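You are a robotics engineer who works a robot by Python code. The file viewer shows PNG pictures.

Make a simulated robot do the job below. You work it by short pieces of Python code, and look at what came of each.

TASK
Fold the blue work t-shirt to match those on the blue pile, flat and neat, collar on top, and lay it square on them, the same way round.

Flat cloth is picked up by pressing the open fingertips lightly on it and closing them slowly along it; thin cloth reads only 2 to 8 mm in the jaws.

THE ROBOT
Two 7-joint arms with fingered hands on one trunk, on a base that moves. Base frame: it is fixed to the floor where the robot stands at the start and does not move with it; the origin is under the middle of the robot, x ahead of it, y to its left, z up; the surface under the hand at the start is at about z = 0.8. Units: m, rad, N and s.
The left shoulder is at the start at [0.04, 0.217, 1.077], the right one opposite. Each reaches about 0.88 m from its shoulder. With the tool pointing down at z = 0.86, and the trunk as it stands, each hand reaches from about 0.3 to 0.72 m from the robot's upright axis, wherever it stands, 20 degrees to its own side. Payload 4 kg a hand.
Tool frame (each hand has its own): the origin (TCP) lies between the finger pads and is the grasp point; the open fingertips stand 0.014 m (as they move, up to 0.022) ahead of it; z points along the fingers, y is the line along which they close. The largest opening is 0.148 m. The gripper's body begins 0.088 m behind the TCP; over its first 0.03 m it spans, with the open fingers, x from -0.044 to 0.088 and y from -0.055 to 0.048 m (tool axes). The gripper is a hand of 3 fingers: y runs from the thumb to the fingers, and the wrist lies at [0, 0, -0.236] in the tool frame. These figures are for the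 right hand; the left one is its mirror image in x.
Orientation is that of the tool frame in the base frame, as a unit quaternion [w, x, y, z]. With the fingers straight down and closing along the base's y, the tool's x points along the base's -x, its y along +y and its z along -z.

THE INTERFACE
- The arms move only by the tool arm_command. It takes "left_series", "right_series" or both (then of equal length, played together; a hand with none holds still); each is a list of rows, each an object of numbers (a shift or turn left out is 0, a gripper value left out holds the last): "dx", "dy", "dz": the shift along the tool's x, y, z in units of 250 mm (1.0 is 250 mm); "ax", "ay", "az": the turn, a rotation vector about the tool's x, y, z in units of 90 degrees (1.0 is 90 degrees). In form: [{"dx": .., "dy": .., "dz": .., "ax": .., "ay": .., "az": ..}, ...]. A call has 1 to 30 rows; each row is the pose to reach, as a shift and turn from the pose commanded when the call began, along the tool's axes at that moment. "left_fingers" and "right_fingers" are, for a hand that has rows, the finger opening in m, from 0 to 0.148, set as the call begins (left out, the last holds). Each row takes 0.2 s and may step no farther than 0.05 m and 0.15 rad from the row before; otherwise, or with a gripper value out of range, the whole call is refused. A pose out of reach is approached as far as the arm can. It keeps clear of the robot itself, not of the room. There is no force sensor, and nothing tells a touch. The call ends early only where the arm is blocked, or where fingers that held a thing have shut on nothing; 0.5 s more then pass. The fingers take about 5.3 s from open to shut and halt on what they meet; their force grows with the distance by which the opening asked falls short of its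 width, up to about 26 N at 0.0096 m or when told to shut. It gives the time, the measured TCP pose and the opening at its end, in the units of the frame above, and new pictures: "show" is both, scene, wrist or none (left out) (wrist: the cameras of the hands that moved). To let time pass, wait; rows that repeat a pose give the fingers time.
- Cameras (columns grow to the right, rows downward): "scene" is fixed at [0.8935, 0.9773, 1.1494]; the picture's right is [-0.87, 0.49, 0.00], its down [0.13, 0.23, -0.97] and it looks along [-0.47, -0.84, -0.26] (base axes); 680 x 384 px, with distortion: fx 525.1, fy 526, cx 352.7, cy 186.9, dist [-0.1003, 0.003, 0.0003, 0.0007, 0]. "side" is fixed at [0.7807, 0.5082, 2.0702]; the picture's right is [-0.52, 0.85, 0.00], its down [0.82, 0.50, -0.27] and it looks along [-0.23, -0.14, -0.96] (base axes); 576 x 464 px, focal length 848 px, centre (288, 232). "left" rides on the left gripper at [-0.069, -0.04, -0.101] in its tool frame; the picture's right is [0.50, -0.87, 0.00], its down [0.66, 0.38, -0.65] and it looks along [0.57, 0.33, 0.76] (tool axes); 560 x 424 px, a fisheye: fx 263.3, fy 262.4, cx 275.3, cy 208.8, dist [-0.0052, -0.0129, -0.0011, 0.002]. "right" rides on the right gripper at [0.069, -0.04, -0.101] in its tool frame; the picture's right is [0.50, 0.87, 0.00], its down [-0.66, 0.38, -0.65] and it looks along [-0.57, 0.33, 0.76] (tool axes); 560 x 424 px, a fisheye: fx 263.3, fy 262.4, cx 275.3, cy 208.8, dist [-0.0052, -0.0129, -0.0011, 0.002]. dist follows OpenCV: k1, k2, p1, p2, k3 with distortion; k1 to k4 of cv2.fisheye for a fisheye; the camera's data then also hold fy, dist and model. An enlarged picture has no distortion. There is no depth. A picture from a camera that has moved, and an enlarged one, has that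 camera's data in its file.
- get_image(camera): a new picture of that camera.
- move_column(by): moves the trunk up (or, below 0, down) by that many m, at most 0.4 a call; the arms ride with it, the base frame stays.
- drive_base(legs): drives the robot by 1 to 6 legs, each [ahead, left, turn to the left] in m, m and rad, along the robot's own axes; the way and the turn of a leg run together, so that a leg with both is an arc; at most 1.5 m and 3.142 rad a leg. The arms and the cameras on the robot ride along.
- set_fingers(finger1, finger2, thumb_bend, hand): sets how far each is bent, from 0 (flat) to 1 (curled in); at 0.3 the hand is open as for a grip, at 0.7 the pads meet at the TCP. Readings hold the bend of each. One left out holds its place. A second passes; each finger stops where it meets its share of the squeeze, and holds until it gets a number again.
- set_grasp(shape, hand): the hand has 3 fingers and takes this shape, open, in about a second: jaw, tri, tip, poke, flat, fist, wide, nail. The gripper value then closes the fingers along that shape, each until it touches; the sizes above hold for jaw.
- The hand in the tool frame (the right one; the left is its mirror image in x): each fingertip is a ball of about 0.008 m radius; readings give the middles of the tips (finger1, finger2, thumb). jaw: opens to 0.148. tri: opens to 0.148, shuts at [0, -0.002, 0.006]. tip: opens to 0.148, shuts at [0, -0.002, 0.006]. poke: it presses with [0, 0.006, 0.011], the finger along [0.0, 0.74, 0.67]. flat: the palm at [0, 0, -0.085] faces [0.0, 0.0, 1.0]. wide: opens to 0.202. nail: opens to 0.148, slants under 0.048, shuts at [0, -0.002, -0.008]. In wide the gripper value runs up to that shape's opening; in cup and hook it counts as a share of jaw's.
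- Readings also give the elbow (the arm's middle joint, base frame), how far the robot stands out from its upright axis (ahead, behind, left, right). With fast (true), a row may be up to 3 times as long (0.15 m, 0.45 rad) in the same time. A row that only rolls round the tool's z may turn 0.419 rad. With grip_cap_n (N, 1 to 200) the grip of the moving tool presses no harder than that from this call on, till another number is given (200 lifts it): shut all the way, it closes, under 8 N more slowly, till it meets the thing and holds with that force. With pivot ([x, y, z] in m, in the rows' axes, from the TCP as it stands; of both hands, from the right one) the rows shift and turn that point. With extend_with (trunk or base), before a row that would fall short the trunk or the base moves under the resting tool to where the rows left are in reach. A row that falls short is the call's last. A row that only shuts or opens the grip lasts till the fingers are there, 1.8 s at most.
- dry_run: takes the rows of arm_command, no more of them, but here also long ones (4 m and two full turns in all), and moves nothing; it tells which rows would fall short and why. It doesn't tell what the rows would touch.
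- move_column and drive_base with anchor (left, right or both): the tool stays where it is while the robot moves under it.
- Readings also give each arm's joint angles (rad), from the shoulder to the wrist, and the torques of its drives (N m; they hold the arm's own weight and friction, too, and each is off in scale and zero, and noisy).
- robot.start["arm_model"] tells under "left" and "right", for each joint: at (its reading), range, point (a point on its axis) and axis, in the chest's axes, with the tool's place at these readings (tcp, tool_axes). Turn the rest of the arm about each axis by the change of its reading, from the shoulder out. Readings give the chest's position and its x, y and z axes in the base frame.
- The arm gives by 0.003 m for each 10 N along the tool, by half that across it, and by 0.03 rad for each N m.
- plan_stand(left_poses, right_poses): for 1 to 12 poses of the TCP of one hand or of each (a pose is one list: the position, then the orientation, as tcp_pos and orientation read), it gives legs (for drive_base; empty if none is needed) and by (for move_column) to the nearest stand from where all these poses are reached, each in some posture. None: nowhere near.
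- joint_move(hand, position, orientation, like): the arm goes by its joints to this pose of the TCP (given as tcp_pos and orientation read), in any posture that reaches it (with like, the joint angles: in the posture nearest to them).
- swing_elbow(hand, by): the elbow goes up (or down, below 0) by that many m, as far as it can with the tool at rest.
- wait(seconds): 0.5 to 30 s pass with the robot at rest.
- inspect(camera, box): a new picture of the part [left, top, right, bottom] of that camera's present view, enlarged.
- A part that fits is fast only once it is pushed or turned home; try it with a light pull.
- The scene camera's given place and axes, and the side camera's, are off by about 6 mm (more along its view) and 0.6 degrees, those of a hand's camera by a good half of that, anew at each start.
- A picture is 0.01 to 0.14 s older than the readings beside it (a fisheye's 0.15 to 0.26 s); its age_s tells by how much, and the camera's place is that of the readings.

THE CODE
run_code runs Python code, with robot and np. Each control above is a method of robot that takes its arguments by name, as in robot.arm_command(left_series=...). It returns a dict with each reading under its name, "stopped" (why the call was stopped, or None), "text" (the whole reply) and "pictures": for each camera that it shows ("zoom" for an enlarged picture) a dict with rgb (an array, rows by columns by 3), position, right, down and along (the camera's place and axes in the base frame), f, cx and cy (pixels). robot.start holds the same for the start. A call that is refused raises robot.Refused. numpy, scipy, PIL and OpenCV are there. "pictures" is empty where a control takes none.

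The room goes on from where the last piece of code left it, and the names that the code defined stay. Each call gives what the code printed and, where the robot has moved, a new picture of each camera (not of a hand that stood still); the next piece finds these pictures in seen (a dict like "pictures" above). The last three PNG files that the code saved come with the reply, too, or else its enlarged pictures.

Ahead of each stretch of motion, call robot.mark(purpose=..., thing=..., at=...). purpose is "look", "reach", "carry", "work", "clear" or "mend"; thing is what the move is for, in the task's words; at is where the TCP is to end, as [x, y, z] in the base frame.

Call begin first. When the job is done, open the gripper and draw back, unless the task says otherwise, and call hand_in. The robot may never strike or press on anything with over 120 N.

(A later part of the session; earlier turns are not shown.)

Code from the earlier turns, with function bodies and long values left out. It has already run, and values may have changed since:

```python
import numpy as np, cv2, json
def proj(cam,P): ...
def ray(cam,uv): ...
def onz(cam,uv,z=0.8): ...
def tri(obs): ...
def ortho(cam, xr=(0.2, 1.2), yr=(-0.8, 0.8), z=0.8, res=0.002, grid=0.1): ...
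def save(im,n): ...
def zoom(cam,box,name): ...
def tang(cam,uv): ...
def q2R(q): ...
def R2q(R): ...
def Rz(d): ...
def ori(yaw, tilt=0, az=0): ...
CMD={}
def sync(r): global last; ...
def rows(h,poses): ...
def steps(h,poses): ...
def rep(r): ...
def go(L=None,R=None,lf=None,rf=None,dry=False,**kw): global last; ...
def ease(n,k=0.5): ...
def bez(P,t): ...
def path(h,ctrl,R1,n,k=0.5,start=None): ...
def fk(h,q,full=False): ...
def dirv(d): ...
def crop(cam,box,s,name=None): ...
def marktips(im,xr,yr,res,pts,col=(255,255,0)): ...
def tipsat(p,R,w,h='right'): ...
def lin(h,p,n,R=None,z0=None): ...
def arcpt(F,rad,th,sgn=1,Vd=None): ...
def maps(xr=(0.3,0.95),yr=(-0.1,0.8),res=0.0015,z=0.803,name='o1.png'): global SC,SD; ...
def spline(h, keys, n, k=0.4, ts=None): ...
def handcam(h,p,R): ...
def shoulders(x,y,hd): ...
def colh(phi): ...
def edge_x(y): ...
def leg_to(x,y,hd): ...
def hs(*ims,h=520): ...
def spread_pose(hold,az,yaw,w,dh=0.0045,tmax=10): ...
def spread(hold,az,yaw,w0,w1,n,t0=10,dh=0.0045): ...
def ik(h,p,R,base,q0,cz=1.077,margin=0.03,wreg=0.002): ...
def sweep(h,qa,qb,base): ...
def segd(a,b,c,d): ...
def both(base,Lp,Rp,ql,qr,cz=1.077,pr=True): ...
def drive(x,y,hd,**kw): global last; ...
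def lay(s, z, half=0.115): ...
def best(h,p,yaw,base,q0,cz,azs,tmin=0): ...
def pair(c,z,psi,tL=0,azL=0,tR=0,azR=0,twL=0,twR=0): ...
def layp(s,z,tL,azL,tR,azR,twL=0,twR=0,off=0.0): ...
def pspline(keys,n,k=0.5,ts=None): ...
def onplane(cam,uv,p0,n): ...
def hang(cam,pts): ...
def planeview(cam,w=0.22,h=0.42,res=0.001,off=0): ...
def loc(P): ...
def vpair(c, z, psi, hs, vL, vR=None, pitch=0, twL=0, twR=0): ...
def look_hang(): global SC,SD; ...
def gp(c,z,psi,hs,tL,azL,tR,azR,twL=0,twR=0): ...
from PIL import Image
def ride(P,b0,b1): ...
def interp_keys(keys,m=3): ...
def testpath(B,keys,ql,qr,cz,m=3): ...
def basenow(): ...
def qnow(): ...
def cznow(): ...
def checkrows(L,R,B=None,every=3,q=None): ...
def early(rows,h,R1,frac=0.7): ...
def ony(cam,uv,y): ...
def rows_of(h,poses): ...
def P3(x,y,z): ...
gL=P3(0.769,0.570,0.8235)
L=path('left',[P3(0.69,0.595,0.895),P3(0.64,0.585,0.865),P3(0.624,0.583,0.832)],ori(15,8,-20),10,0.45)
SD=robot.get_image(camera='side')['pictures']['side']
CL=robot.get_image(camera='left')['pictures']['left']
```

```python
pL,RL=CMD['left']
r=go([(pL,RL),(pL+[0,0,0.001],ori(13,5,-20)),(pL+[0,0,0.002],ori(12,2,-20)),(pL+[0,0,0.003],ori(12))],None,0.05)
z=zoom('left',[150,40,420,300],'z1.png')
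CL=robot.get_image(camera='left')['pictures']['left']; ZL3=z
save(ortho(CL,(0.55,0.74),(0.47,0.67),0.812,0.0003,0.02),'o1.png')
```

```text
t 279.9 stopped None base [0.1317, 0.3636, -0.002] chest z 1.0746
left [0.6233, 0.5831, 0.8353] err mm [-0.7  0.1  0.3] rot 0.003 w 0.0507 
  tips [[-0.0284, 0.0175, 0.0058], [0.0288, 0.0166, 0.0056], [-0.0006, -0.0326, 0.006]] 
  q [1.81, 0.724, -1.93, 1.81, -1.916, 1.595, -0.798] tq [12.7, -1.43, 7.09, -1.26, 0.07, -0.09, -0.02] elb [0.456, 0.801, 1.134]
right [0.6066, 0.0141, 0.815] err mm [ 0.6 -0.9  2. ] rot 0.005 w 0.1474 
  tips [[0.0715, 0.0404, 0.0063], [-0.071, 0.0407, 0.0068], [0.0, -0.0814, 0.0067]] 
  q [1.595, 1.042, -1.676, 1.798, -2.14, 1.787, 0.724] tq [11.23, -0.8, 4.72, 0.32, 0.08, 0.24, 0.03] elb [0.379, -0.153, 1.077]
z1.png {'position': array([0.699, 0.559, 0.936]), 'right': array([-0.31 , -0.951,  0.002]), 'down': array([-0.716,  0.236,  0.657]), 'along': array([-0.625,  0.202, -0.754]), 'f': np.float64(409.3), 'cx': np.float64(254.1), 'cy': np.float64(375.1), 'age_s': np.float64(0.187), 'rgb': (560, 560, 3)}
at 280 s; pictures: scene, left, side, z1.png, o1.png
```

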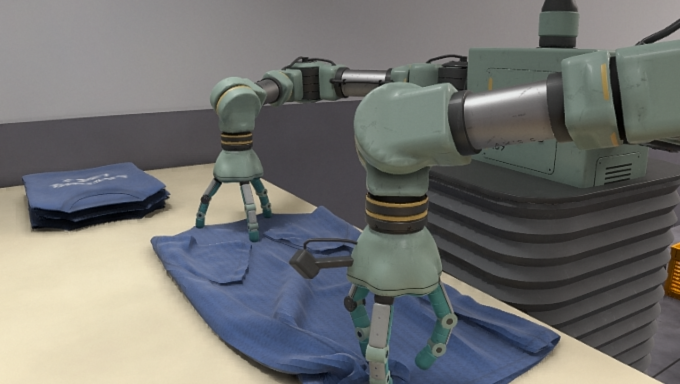

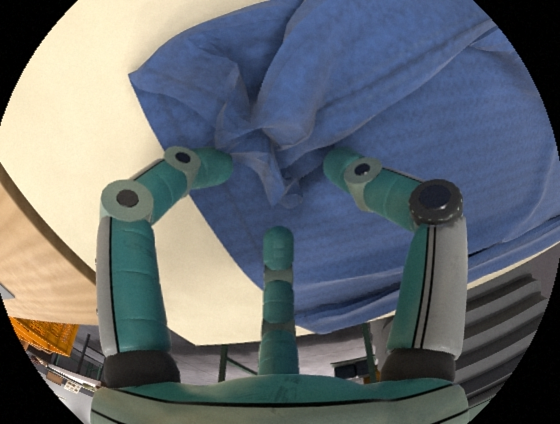

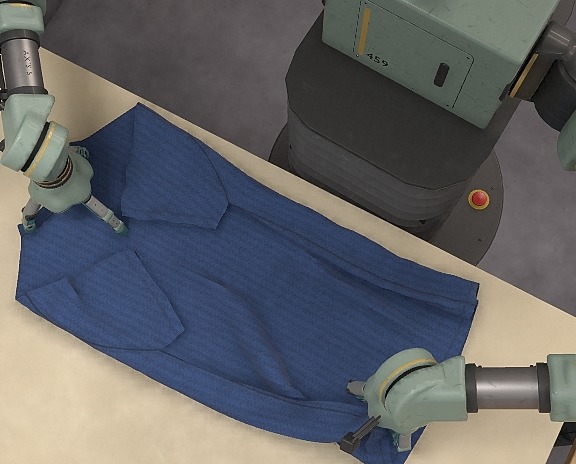

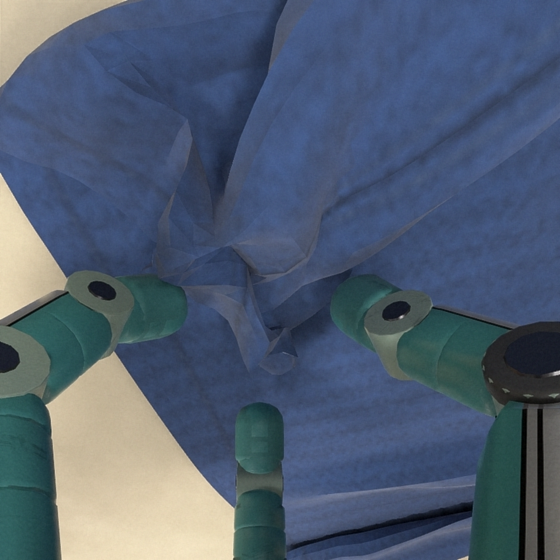

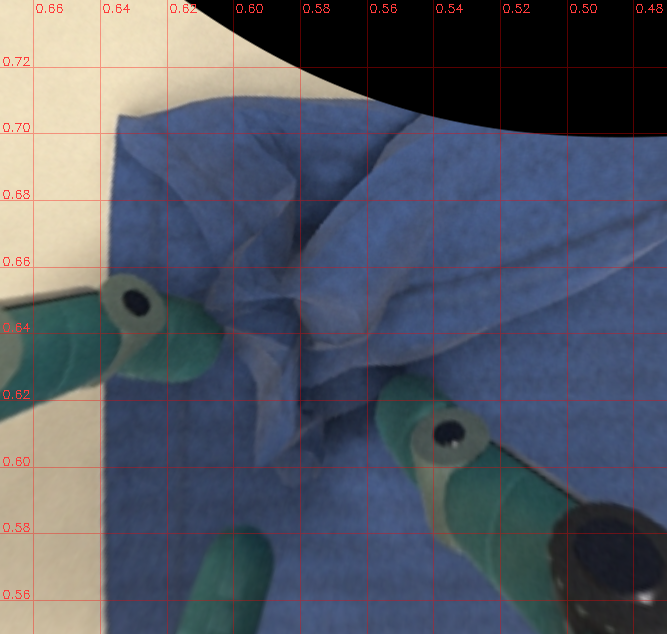

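```python
def zb(cam,box,name,g=150):
    z=zoom(cam,box,name); im=z['rgb'].astype(float); im=255*np.clip(im/g,0,1)**0.8
    h,w=im.shape[:2]; Image.fromarray(im.astype(np.uint8)).resize((2*w,2*h),Image.LANCZOS).save(name); return z
ZA=zb('left',[205,95,325,215],'z1.png')
ZS=zb('scene',[280,330,400,384],'z2.png')
```

```text
z1.png {'position': array([0.699, 0.559, 0.936]), 'right': array([-0.31 , -0.951,  0.002]), 'down': array([-0.716,  0.236,  0.657]), 'along': array([-0.625,  0.202, -0.754]), 'f': np.float64(1117.2), 'cx': np.float64(329.3), 'cy': np.float64(532.7), 'age_s': np.float64(0.187), 'rgb': (560, 560, 3)}
z2.png {'position': array([0.894, 0.977, 1.149]), 'right': array([-0.872,  0.489,  0.   ]), 'down': array([ 0.127,  0.227, -0.966]), 'along': array([-0.472, -0.842, -0.261]), 'f': np.float64(2927.7), 'cx': np.float64(412.6), 'cy': np.float64(-766.5), 'age_s': np.float64(0.109), 'rgb': (385, 680, 3)}
at 280 s; pictures: z1.png, z2.png
```

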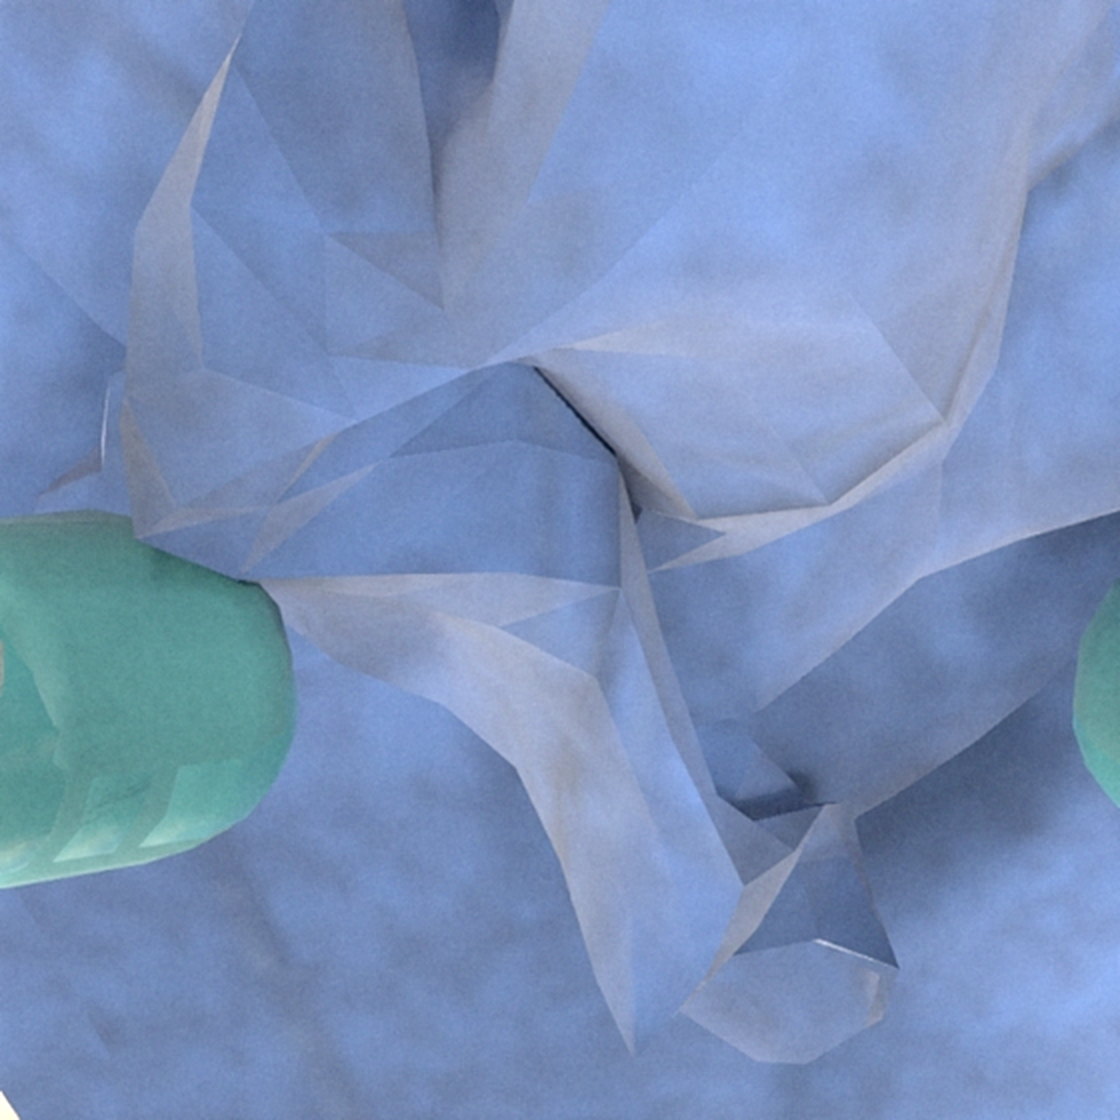

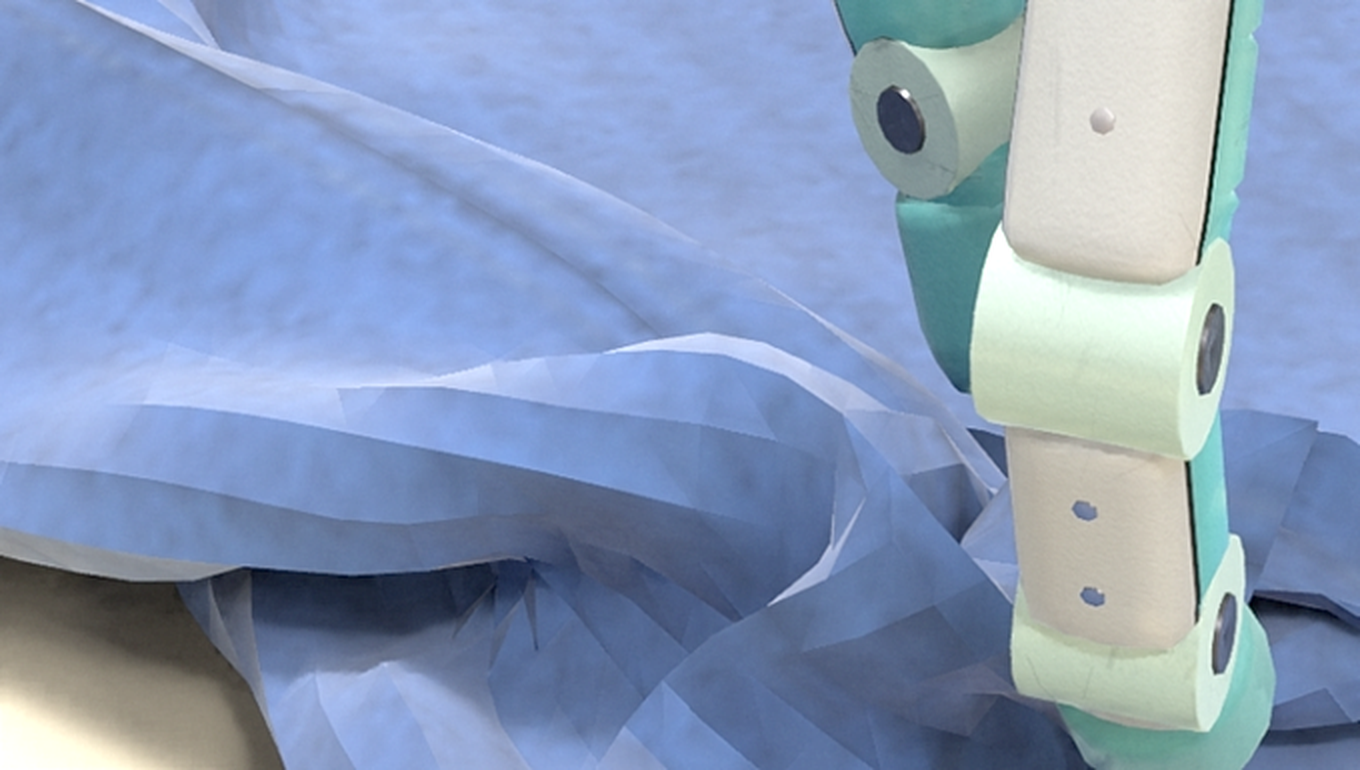

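```python
for a in [(633,1055),(897,967),(800,1062),(835,803),(945,425),(535,365)]:
    for b in [(1315,422),(1240,412),(1355,450),(712,333),(848,412),(975,430)]:
        p,e=tri([(ZA,(a[0]/2,a[1]/2)),(ZS,(b[0]/2,b[1]/2))]); n=np.linalg.norm(e[0])
        if n<22: print(a,b,p.round(4),round(n,1))
print([t.round(3) for t in tipsat(*CMD['left'],0.05)])
print(proj(ZS,np.array(tipsat(*CMD['left'],0.05)))*2)
```

```text
(633, 1055) (1315, 422) [0.6209 0.5861 0.8364] 18.7
(633, 1055) (1355, 450) [0.6174 0.5872 0.8327] 15.1
(897, 967) (1315, 422) [0.6115 0.5715 0.8241] 10.0
(897, 967) (1355, 450) [0.6075 0.5721 0.8197] 6.6
(835, 803) (1240, 412) [0.6231 0.5721 0.8268] 14.6
(945, 425) (975, 430) [0.6447 0.5605 0.826 ] 9.0
(535, 365) (848, 412) [0.6644 0.5755 0.8444] 20.2
[array([0.593, 0.593, 0.829]), array([0.649, 0.605, 0.829]), array([0.631, 0.551, 0.829])]
[[1622.76396659  426.2929493 ]
 [1188.59485148  677.60482674]
 [1038.62225185  315.58989884]]
at 280 s; pictures: none, as the robot has not moved
```

```python
robot.mark(purpose='mend',thing='far hem corner of the blue work t-shirt',at=[0.612,0.635,0.845])
gL=P3(0.623,0.589,0.8335)
r=go([(gL,ori(8))]*8,None,0.0)
ZA=zb('left',[205,110,345,250],'z1.png')
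```

```text
t 282.3 stopped None base [0.1317, 0.3636, -0.002] chest z 1.0746
left [0.6222, 0.5892, 0.8337] err mm [-0.8  0.2  0.2] rot 0.004 w 0.0 
  tips [[-0.0114, 0.006, 0.0069], [0.005, 0.0026, 0.008], [0.0, -0.0068, 0.0069]] 
  q [1.813, 0.737, -1.943, 1.812, -1.913, 1.588, -0.876] tq [12.79, -1.29, 7.31, -1.29, 0.06, -0.02, 0.0] elb [0.453, 0.805, 1.134]
right [0.6064, 0.0142, 0.8148] err mm [ 0.4 -0.8  1.8] rot 0.005 w 0.147 
  tips [[0.0715, 0.0404, 0.0063], [-0.071, 0.0407, 0.0068], [0.0, -0.0814, 0.0067]] 
  q [1.593, 1.042, -1.676, 1.798, -2.142, 1.787, 0.724] tq [11.72, -0.62, 4.95, 0.44, 0.05, 0.16, -0.02] elb [0.379, -0.153, 1.077]
z1.png {'position': array([0.696, 0.56 , 0.934]), 'right': array([-0.376, -0.927,  0.003]), 'down': array([-0.697,  0.285,  0.658]), 'along': array([-0.611,  0.245, -0.753]), 'f': np.float64(975.5), 'cx': np.float64(281.1), 'cy': np.float64(399.0), 'age_s': np.float64(0.196), 'rgb': (560, 560, 3)}
at 282 s; pictures: scene, left, side, z1.png
```

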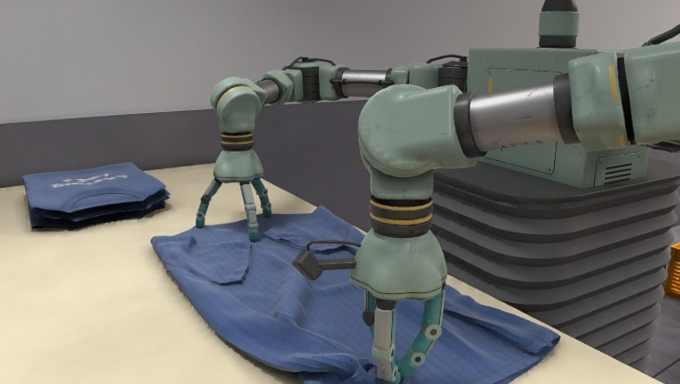

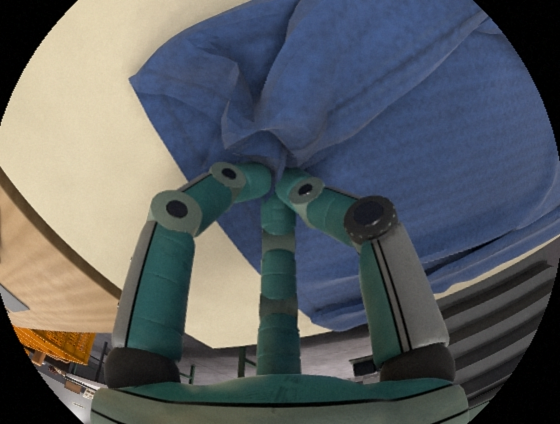

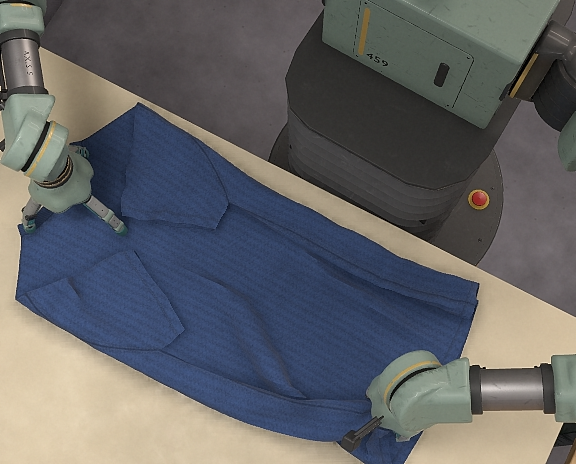

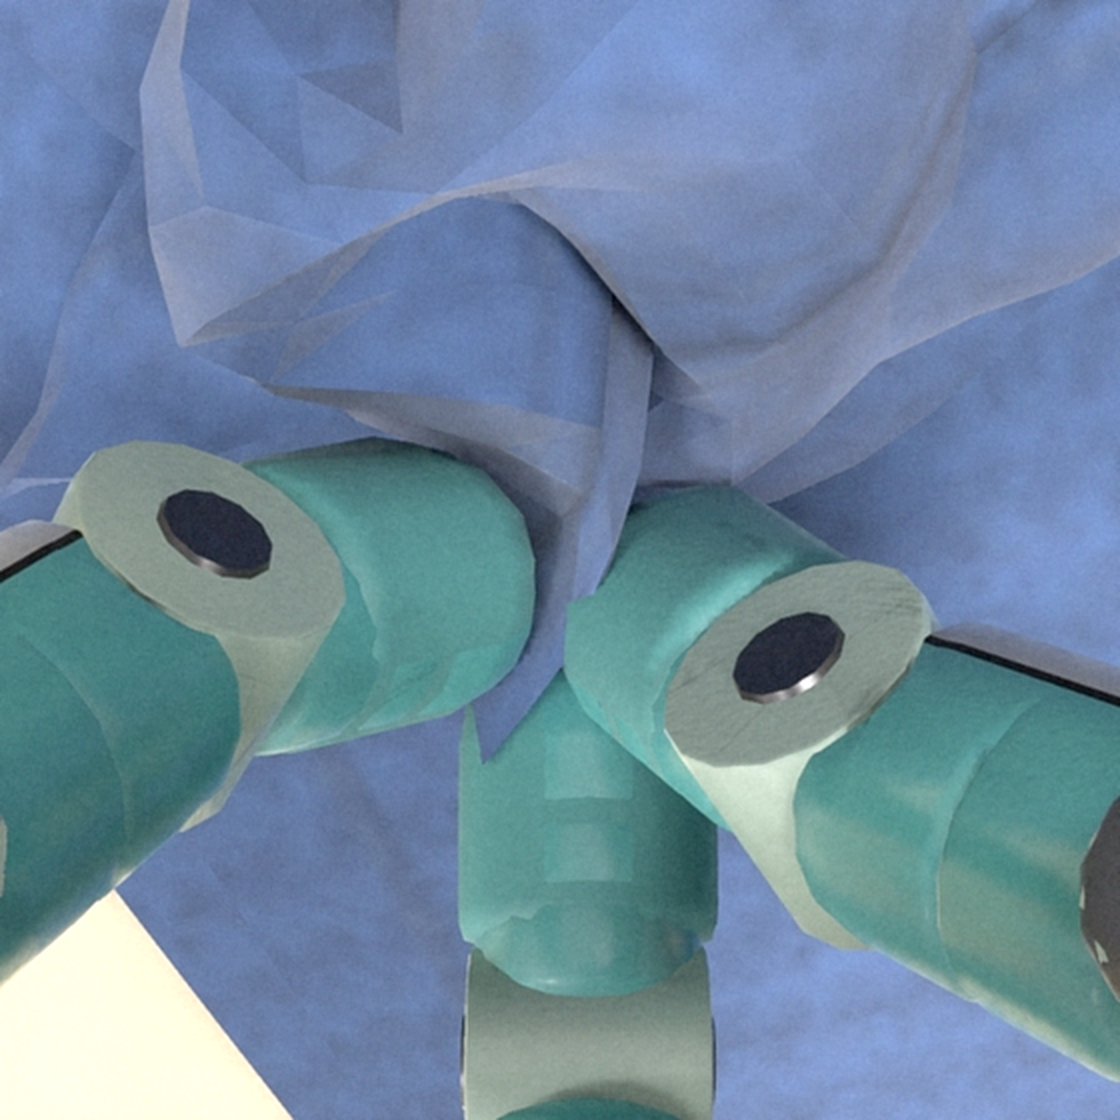

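```python
L=path('left',[gL+[0,0.015,0.018],P3(0.622,0.634,0.848)],ori(8,25,-75),7,0.45)
r=go(L,None)
ZA=zb('left',[170,30,400,260],'z1.png')
```

```text
t 284.4 stopped None base [0.1317, 0.3636, -0.002] chest z 1.0746
left [0.6217, 0.6344, 0.8484] err mm [-0.3  0.4  0.4] rot 0.002 w 0.0 
  tips [[-0.0101, 0.0055, 0.0081], [0.005, 0.0026, 0.008], [0.0003, -0.004, 0.0072]] 
  q [1.677, 1.089, -1.754, 1.817, -1.649, 1.312, -1.154] tq [9.91, 0.04, 7.96, -0.81, 0.4, -0.05, -0.02] elb [0.365, 0.89, 1.091]
right [0.6066, 0.0144, 0.8151] err mm [ 0.6 -0.6  2.1] rot 0.005 w 0.1478 
  tips [[0.0715, 0.0404, 0.0063], [-0.071, 0.0407, 0.0068], [0.0, -0.0814, 0.0067]] 
  q [1.593, 1.042, -1.676, 1.796, -2.142, 1.787, 0.723] tq [11.48, -0.79, 4.92, 0.92, 0.03, 0.18, 0.09] elb [0.38, -0.153, 1.077]
z1.png {'position': array([0.683, 0.651, 0.96 ]), 'right': array([-0.395, -0.853,  0.342]), 'down': array([-0.76 ,  0.512,  0.4  ]), 'along': array([-0.516, -0.102, -0.851]), 'f': np.float64(486.0), 'cx': np.float64(251.6), 'cy': np.float64(449.3), 'age_s': np.float64(0.195), 'rgb': (560, 560, 3)}
at 285 s; pictures: scene, left, side, z1.png
```

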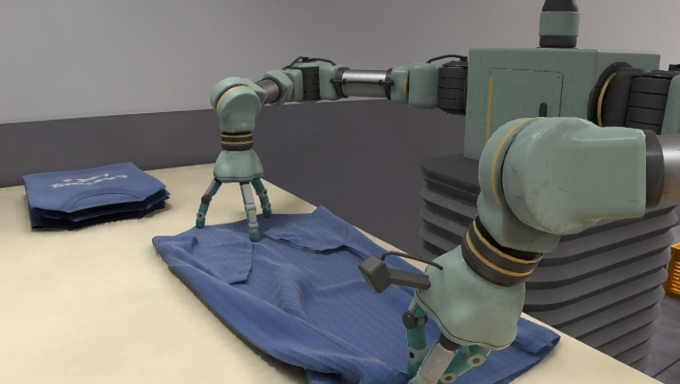

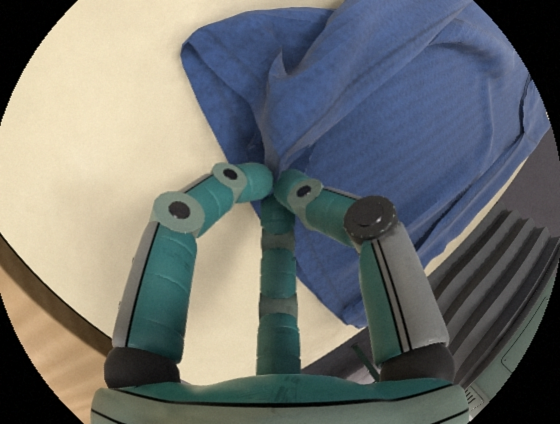

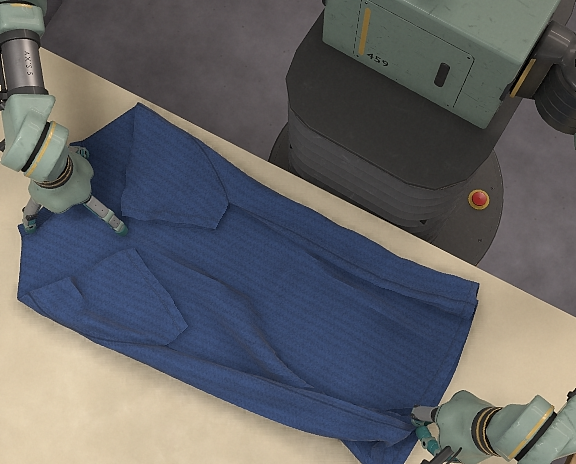

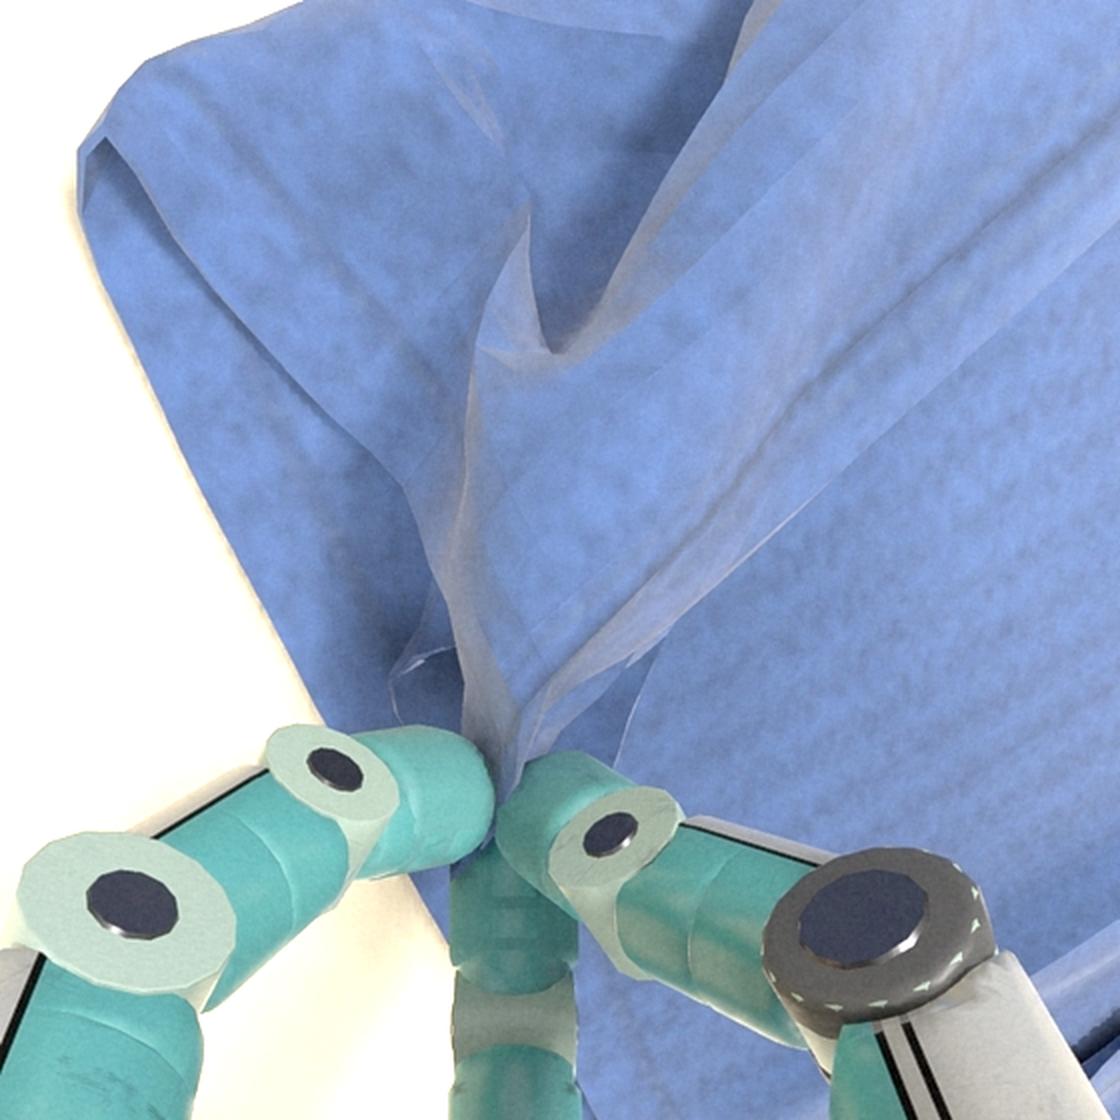

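```python
L=path('left',[P3(0.65,0.63,0.90),P3(0.74,0.628,0.925),P3(0.785,0.628,0.878)],ori(30,8,-90),11,0.45)
d=go(L,None,dry=True)
if 'every row is in reach' in d['text']:
    r=go(L,None)
    ZA=zb('left',[150,60,420,330],'z1.png')
```

```text
[('left', (np.float64(0.0216), 0.055))]
every row is in reach
left fingertips at the last pose, as now bent (base frame): [[0.791, 0.637, 0.869], [0.779, 0.627, 0.87], [0.787, 0.622, 0.872]]
t 287.9 stopped None base [0.1317, 0.3636, -0.002] chest z 1.0746
left [0.7855, 0.6281, 0.8783] err mm [0.5 0.1 0.3] rot 0.006 w 0.0 
  tips [[-0.0101, 0.0055, 0.0081], [0.005, 0.0026, 0.008], [0.0003, -0.004, 0.0072]] 
  q [1.747, 0.457, -1.901, 0.799, -1.698, 1.756, -1.295] tq [15.62, -0.55, 4.89, -2.38, 0.06, -0.14, 0.08] elb [0.506, 0.716, 1.125]
right [0.6065, 0.0142, 0.8149] err mm [ 0.5 -0.8  1.9] rot 0.004 w 0.1474 
  tips [[0.0715, 0.0404, 0.0063], [-0.071, 0.0407, 0.0068], [0.0, -0.0814, 0.0067]] 
  q [1.595, 1.044, -1.676, 1.801, -2.143, 1.787, 0.726] tq [11.04, 0.06, 4.9, 0.49, 0.13, 0.13, 0.02] elb [0.379, -0.153, 1.077]
z1.png {'position': array([0.865, 0.642, 0.978]), 'right': array([-0.001, -0.991,  0.136]), 'down': array([-0.757,  0.09 ,  0.648]), 'along': array([-0.654, -0.102, -0.75 ]), 'f': np.float64(429.3), 'cx': np.float64(254.5), 'cy': np.float64(315.7), 'age_s': np.float64(0.195), 'rgb': (560, 560, 3)}
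at 288 s; pictures: scene, left, side, z1.png
```

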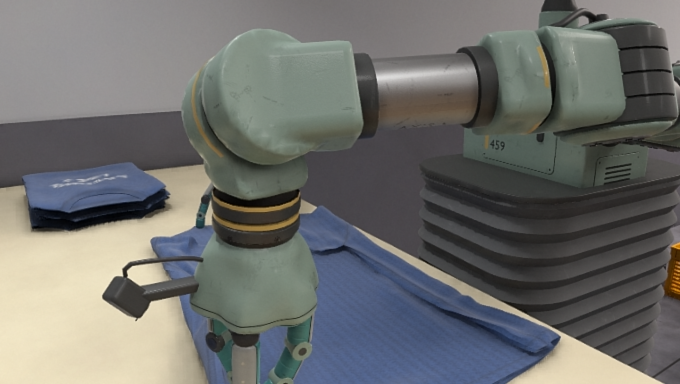

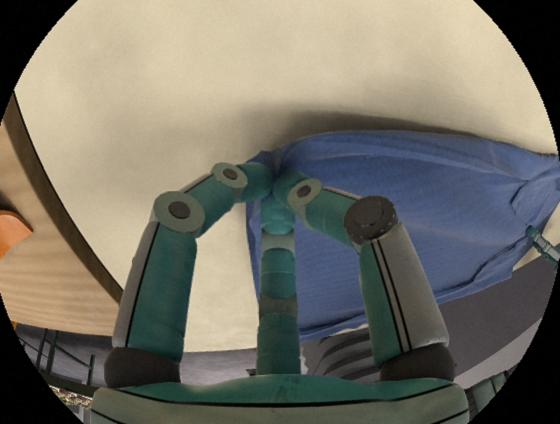

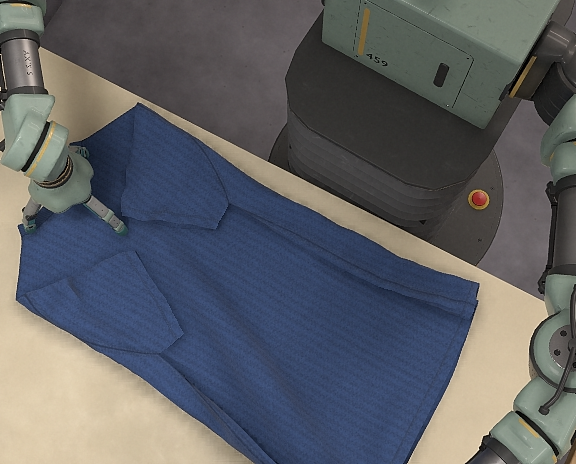

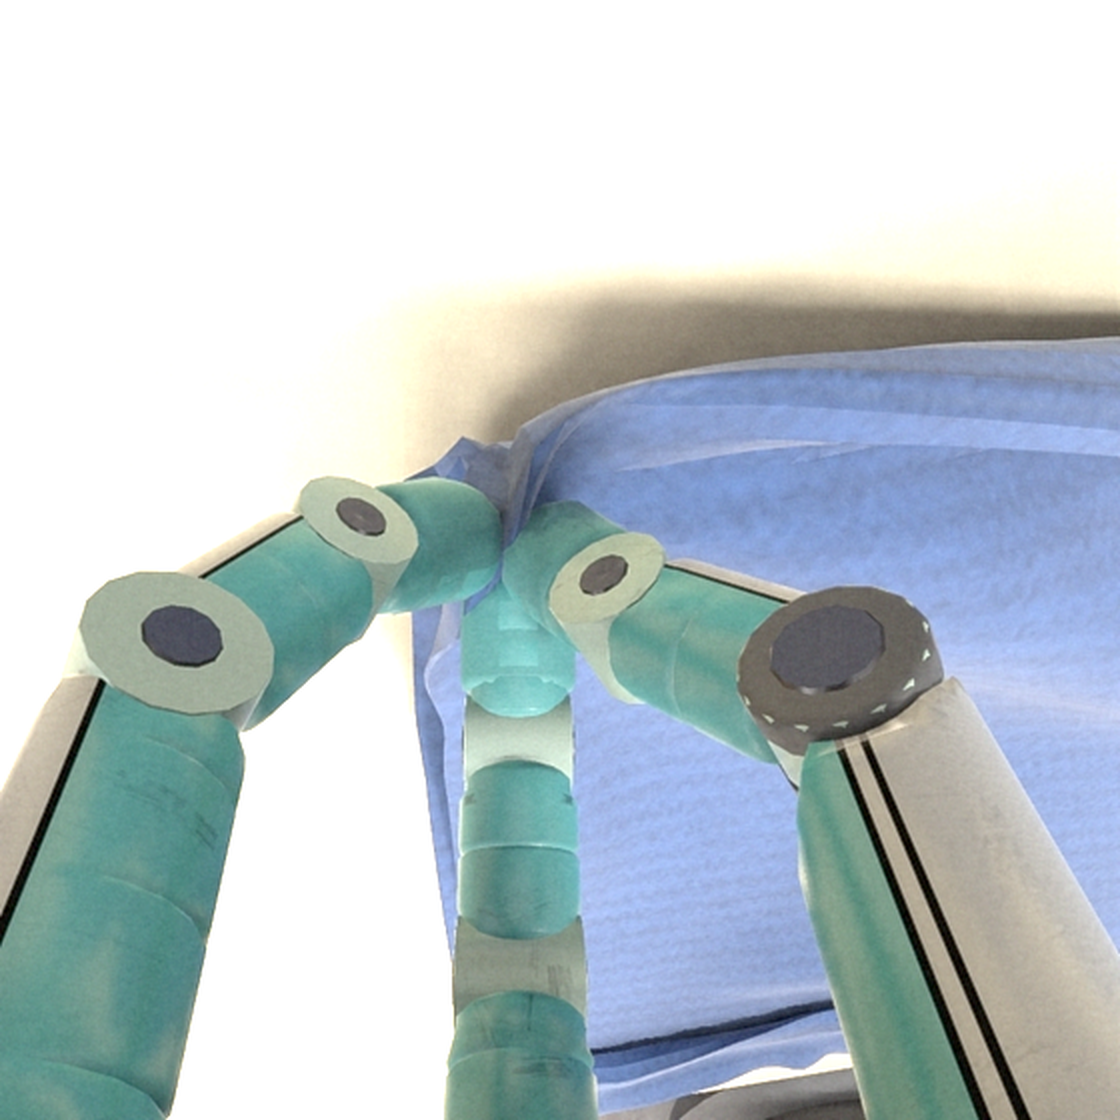

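```python
robot.mark(purpose='work',thing='far side of the blue work t-shirt',at=[0.620,0.630,0.831])
L=path('left',[P3(0.75,0.629,0.925),P3(0.665,0.630,0.925),P3(0.628,0.631,0.865),P3(0.620,0.631,0.831)],ori(8,33,-40),13,0.45)
d=go(L,None,dry=True)
if 'every row is in reach' in d['text']:
    r=go(L,None)
    ZA=zb('left',[130,0,430,260],'z1.png')
    SD=robot.get_image(camera='side')['pictures']['side']; CL=robot.get_image(camera='left')['pictures']['left']
    save(np.hstack([ortho(SD,(0.35,0.85),(-0.08,0.7),0.808,0.001,0.05),ortho(CL,(0.35,0.85),(0.3,0.7),0.808,0.001,0.05)]),'o1.png')
```

```text
[('left', (np.float64(0.0208), 0.061))]
every row is in reach
left fingertips at the last pose, as now bent (base frame): [[0.632, 0.636, 0.826], [0.619, 0.63, 0.821], [0.623, 0.624, 0.827]]
t 291.3 stopped None base [0.1317, 0.3636, -0.002] chest z 1.0751
left [0.6197, 0.6317, 0.8311] err mm [-0.3  0.7  0.1] rot 0.003 w 0.0 
  tips [[-0.0101, 0.0055, 0.0081], [0.0042, 0.0031, 0.0082], [0.0003, -0.004, 0.0072]] 
  q [1.63, 1.208, -1.803, 2.117, -2.068, 0.993, -0.714] tq [8.43, 0.28, 7.33, 0.29, -0.08, -0.37, 0.09] elb [0.327, 0.912, 1.078]
right [0.6065, 0.0143, 0.8149] err mm [ 0.5 -0.7  1.9] rot 0.004 w 0.147 
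  tips [[0.0715, 0.0404, 0.0063], [-0.071, 0.0407, 0.0068], [0.0, -0.0814, 0.0067]] 
  q [1.593, 1.042, -1.677, 1.796, -2.142, 1.785, 0.723] tq [11.38, -1.1, 5.29, 0.51, 0.17, 0.2, 0.07] elb [0.38, -0.153, 1.077]
z1.png {'position': array([0.642, 0.645, 0.956]), 'right': array([-0.413, -0.895,  0.169]), 'down': array([-0.884,  0.439,  0.16 ]), 'along': array([-0.217, -0.084, -0.973]), 'f': np.float64(311.6), 'cx': np.float64(267.2), 'cy': np.float64(442.9), 'age_s': np.float64(0.205), 'rgb': (560, 560, 3)}
at 291 s; pictures: scene, left, side, z1.png, o1.png
```

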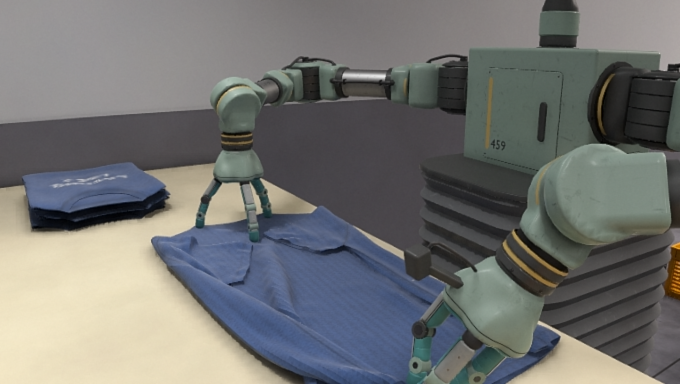

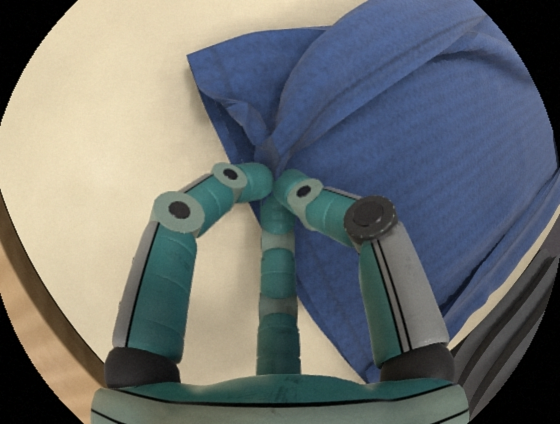

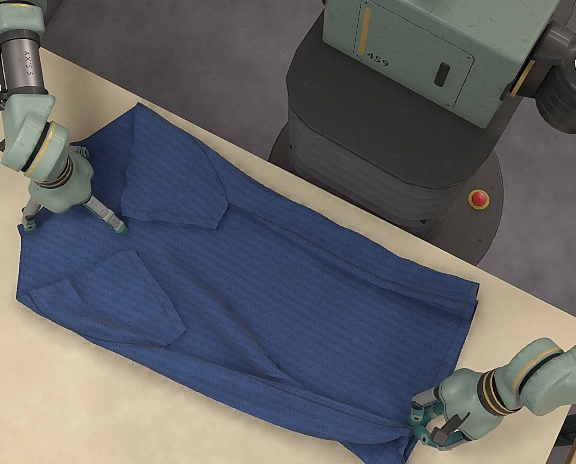

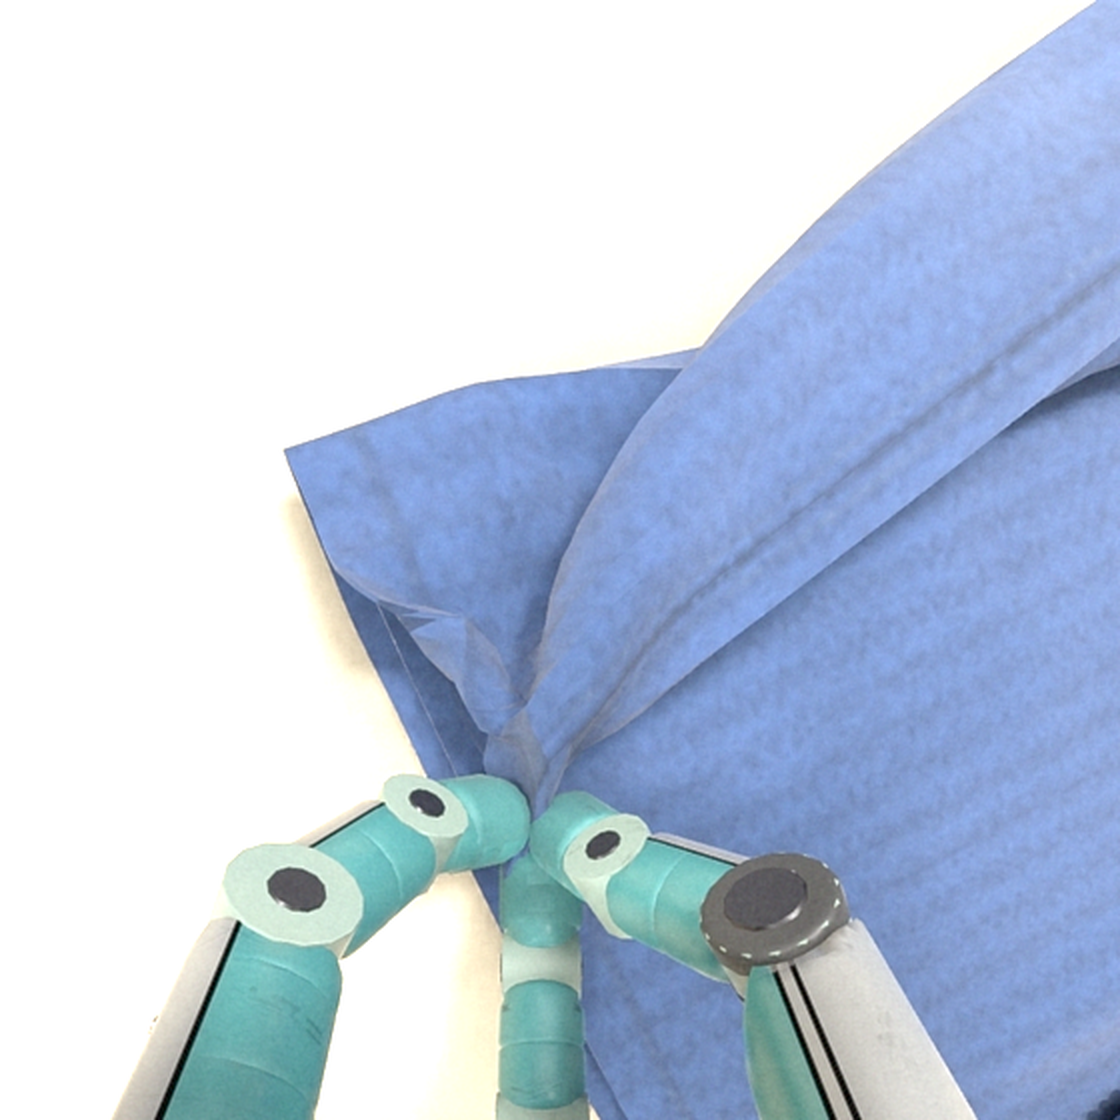

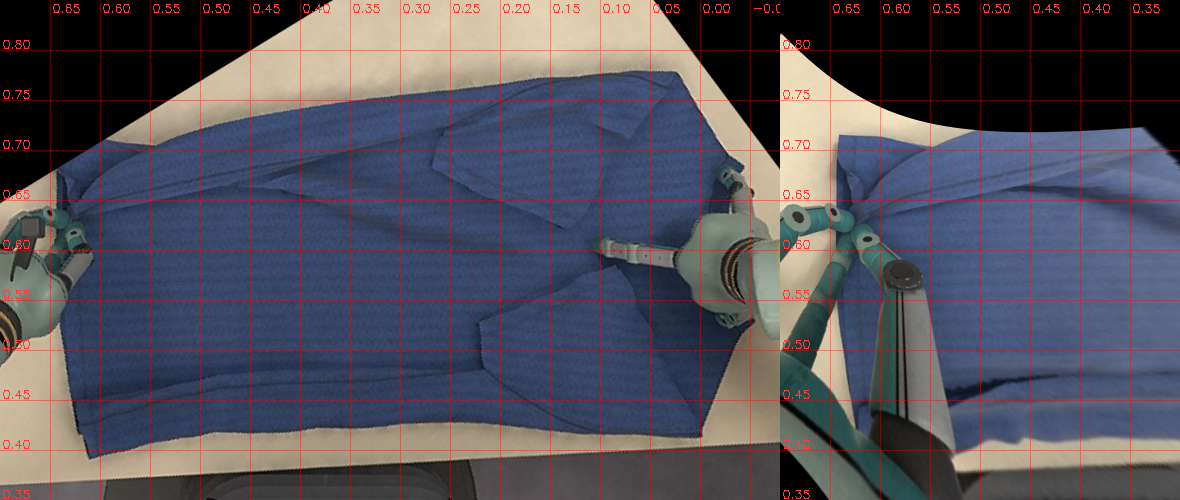

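```python
robot.mark(purpose='reach',thing='near sleeve of the blue work t-shirt',at=[0.566,0.093,0.8185])
pR,RR=CMD['right']
R=path('right',[pR+[0,0,0.06],P3(0.585,0.06,0.885),P3(0.568,0.092,0.868)],ori(68),17,0.4)
r=go(None,R,None,0.044)
CR=robot.get_image(camera='right')['pictures']['right']; CR1=CR
SD=robot.get_image(camera='side')['pictures']['side']
save(ortho(CR,(0.42,0.76),(0.0,0.28),0.81,0.0004,0.02),'o1.png')
```

```text
t 295.2 stopped None base [0.1317, 0.3636, -0.002] chest z 1.075
left [0.6195, 0.6316, 0.831] err mm [-0.5  0.6  0. ] rot 0.004 w 0.0 
  tips [[-0.0101, 0.0055, 0.0081], [0.0042, 0.0031, 0.0082], [0.0003, -0.004, 0.0072]] 
  q [1.63, 1.21, -1.803, 2.119, -2.07, 0.993, -0.712] tq [8.65, -0.12, 7.26, 0.31, -0.05, -0.29, 0.02] elb [0.327, 0.912, 1.078]
right [0.5677, 0.0912, 0.8675] err mm [-0.3 -0.8 -0.5] rot 0.005 w 0.0445 
  tips [[0.0264, 0.0147, 0.0066], [-0.0256, 0.0158, 0.0066], [-0.0001, -0.0302, 0.0064]] 
  q [1.688, 0.963, -1.627, 2.025, -2.121, 1.922, 0.822] tq [13.37, -1.76, 6.57, 0.53, 0.05, 0.09, 0.09] elb [0.401, -0.136, 1.1011]
at 295 s; pictures: scene, right, side, o1.png
```

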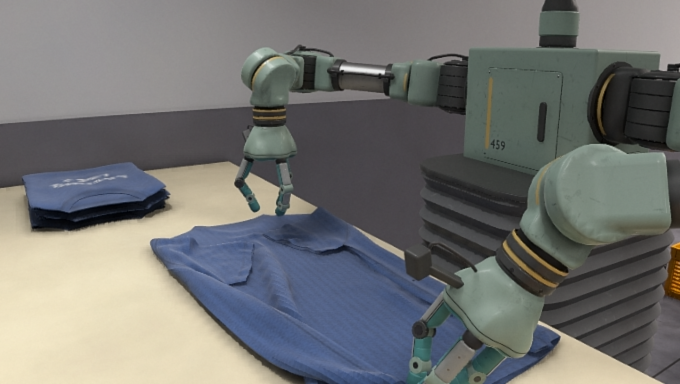

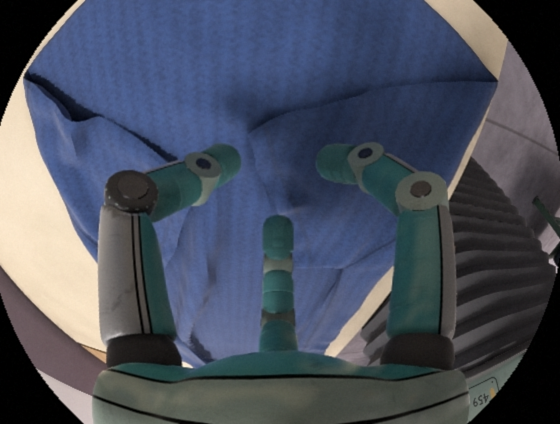

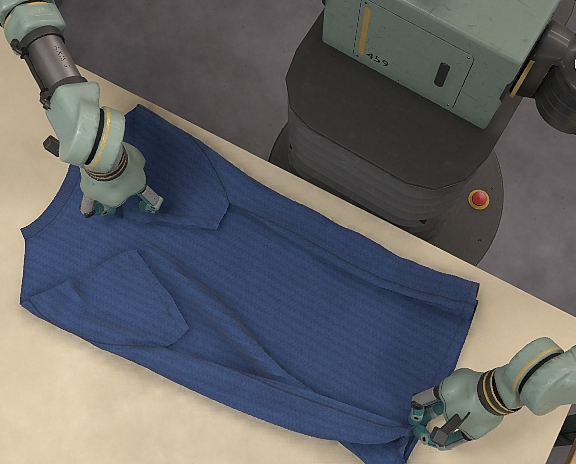

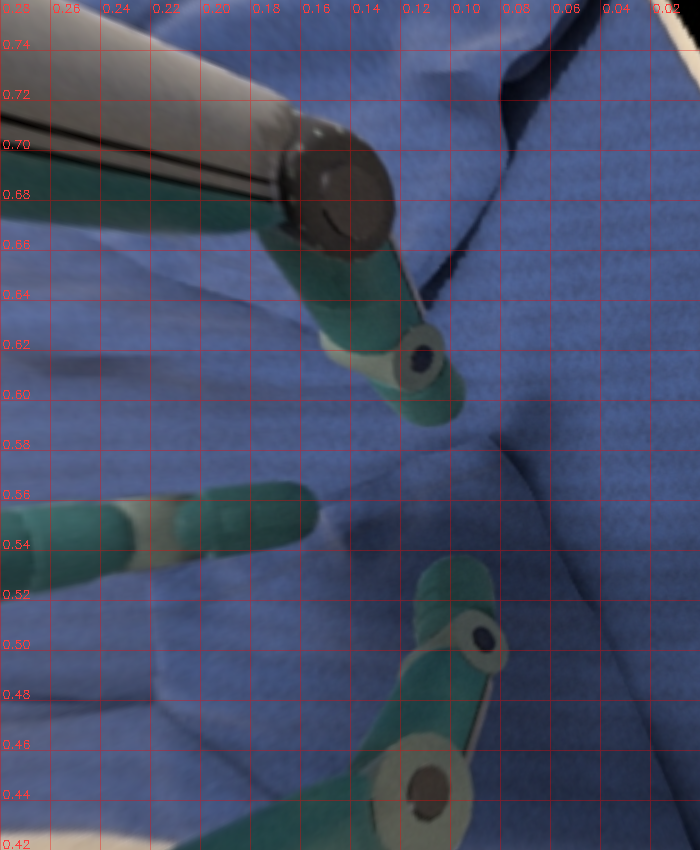

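```python
gR=P3(0.568,0.092,0.8185)
r=go(None,path('right',[gR],ori(68),5,0.45))
r=go(None,[(gR,ori(68))]*7,None,0.0)
ZA=zb('right',[205,100,345,240],'z1.png')
```

```text
t 297.7 stopped None base [0.1317, 0.3636, -0.002] chest z 1.0751
left [0.6194, 0.6316, 0.831] err mm [-0.6  0.6  0. ] rot 0.003 w 0.0 
  tips [[-0.0101, 0.0055, 0.0081], [0.0042, 0.0031, 0.0082], [0.0003, -0.004, 0.0072]] 
  q [1.63, 1.21, -1.803, 2.119, -2.07, 0.993, -0.712] tq [8.3, -0.13, 7.41, 0.36, -0.08, -0.36, -0.06] elb [0.327, 0.912, 1.078]
right [0.5675, 0.0911, 0.8186] err mm [-0.5 -0.9  0.1] rot 0.004 w 0.0445 
  tips [[0.0264, 0.0147, 0.0066], [-0.0256, 0.0158, 0.0066], [-0.0001, -0.0302, 0.0064]] 
  q [1.574, 0.965, -1.642, 2.026, -2.178, 1.824, 0.874] tq [12.52, 0.09, 6.07, 0.84, 0.0, 0.09, 0.05] elb [0.402, -0.136, 1.075]
t 301.4 stopped None base [0.1317, 0.3636, -0.002] chest z 1.0751
left [0.6194, 0.6316, 0.831] err mm [-0.6  0.6  0. ] rot 0.003 w 0.0 
  tips [[-0.0101, 0.0055, 0.0081], [0.0042, 0.0031, 0.0082], [0.0003, -0.004, 0.0072]] 
  q [1.63, 1.21, -1.803, 2.119, -2.07, 0.993, -0.714] tq [8.66, 0.09, 7.34, 0.14, -0.08, -0.3, 0.02] elb [0.327, 0.912, 1.078]
right [0.568, 0.0914, 0.8191] err mm [ 0.  -0.6  0.6] rot 0.005 w 0.0016 
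  tips [[0.008, 0.0053, 0.0061], [-0.0092, 0.0051, 0.0065], [-0.0012, -0.0086, 0.0063]] 
  q [1.576, 0.963, -1.642, 2.025, -2.178, 1.826, 0.873] tq [12.88, -0.48, 5.86, 0.71, -0.06, 0.04, 0.06] elb [0.403, -0.136, 1.075]
z1.png {'position': array([0.579, 0.012, 0.92 ]), 'right': array([-0.991, -0.137,  0.002]), 'down': array([-0.103,  0.753,  0.65 ]), 'along': array([-0.091,  0.643, -0.76 ]), 'f': np.float64(964.5), 'cx': np.float64(281.3), 'cy': np.float64(439.3), 'age_s': np.float64(0.199), 'rgb': (560, 560, 3)}
at 301 s; pictures: scene, right, side, z1.png
```

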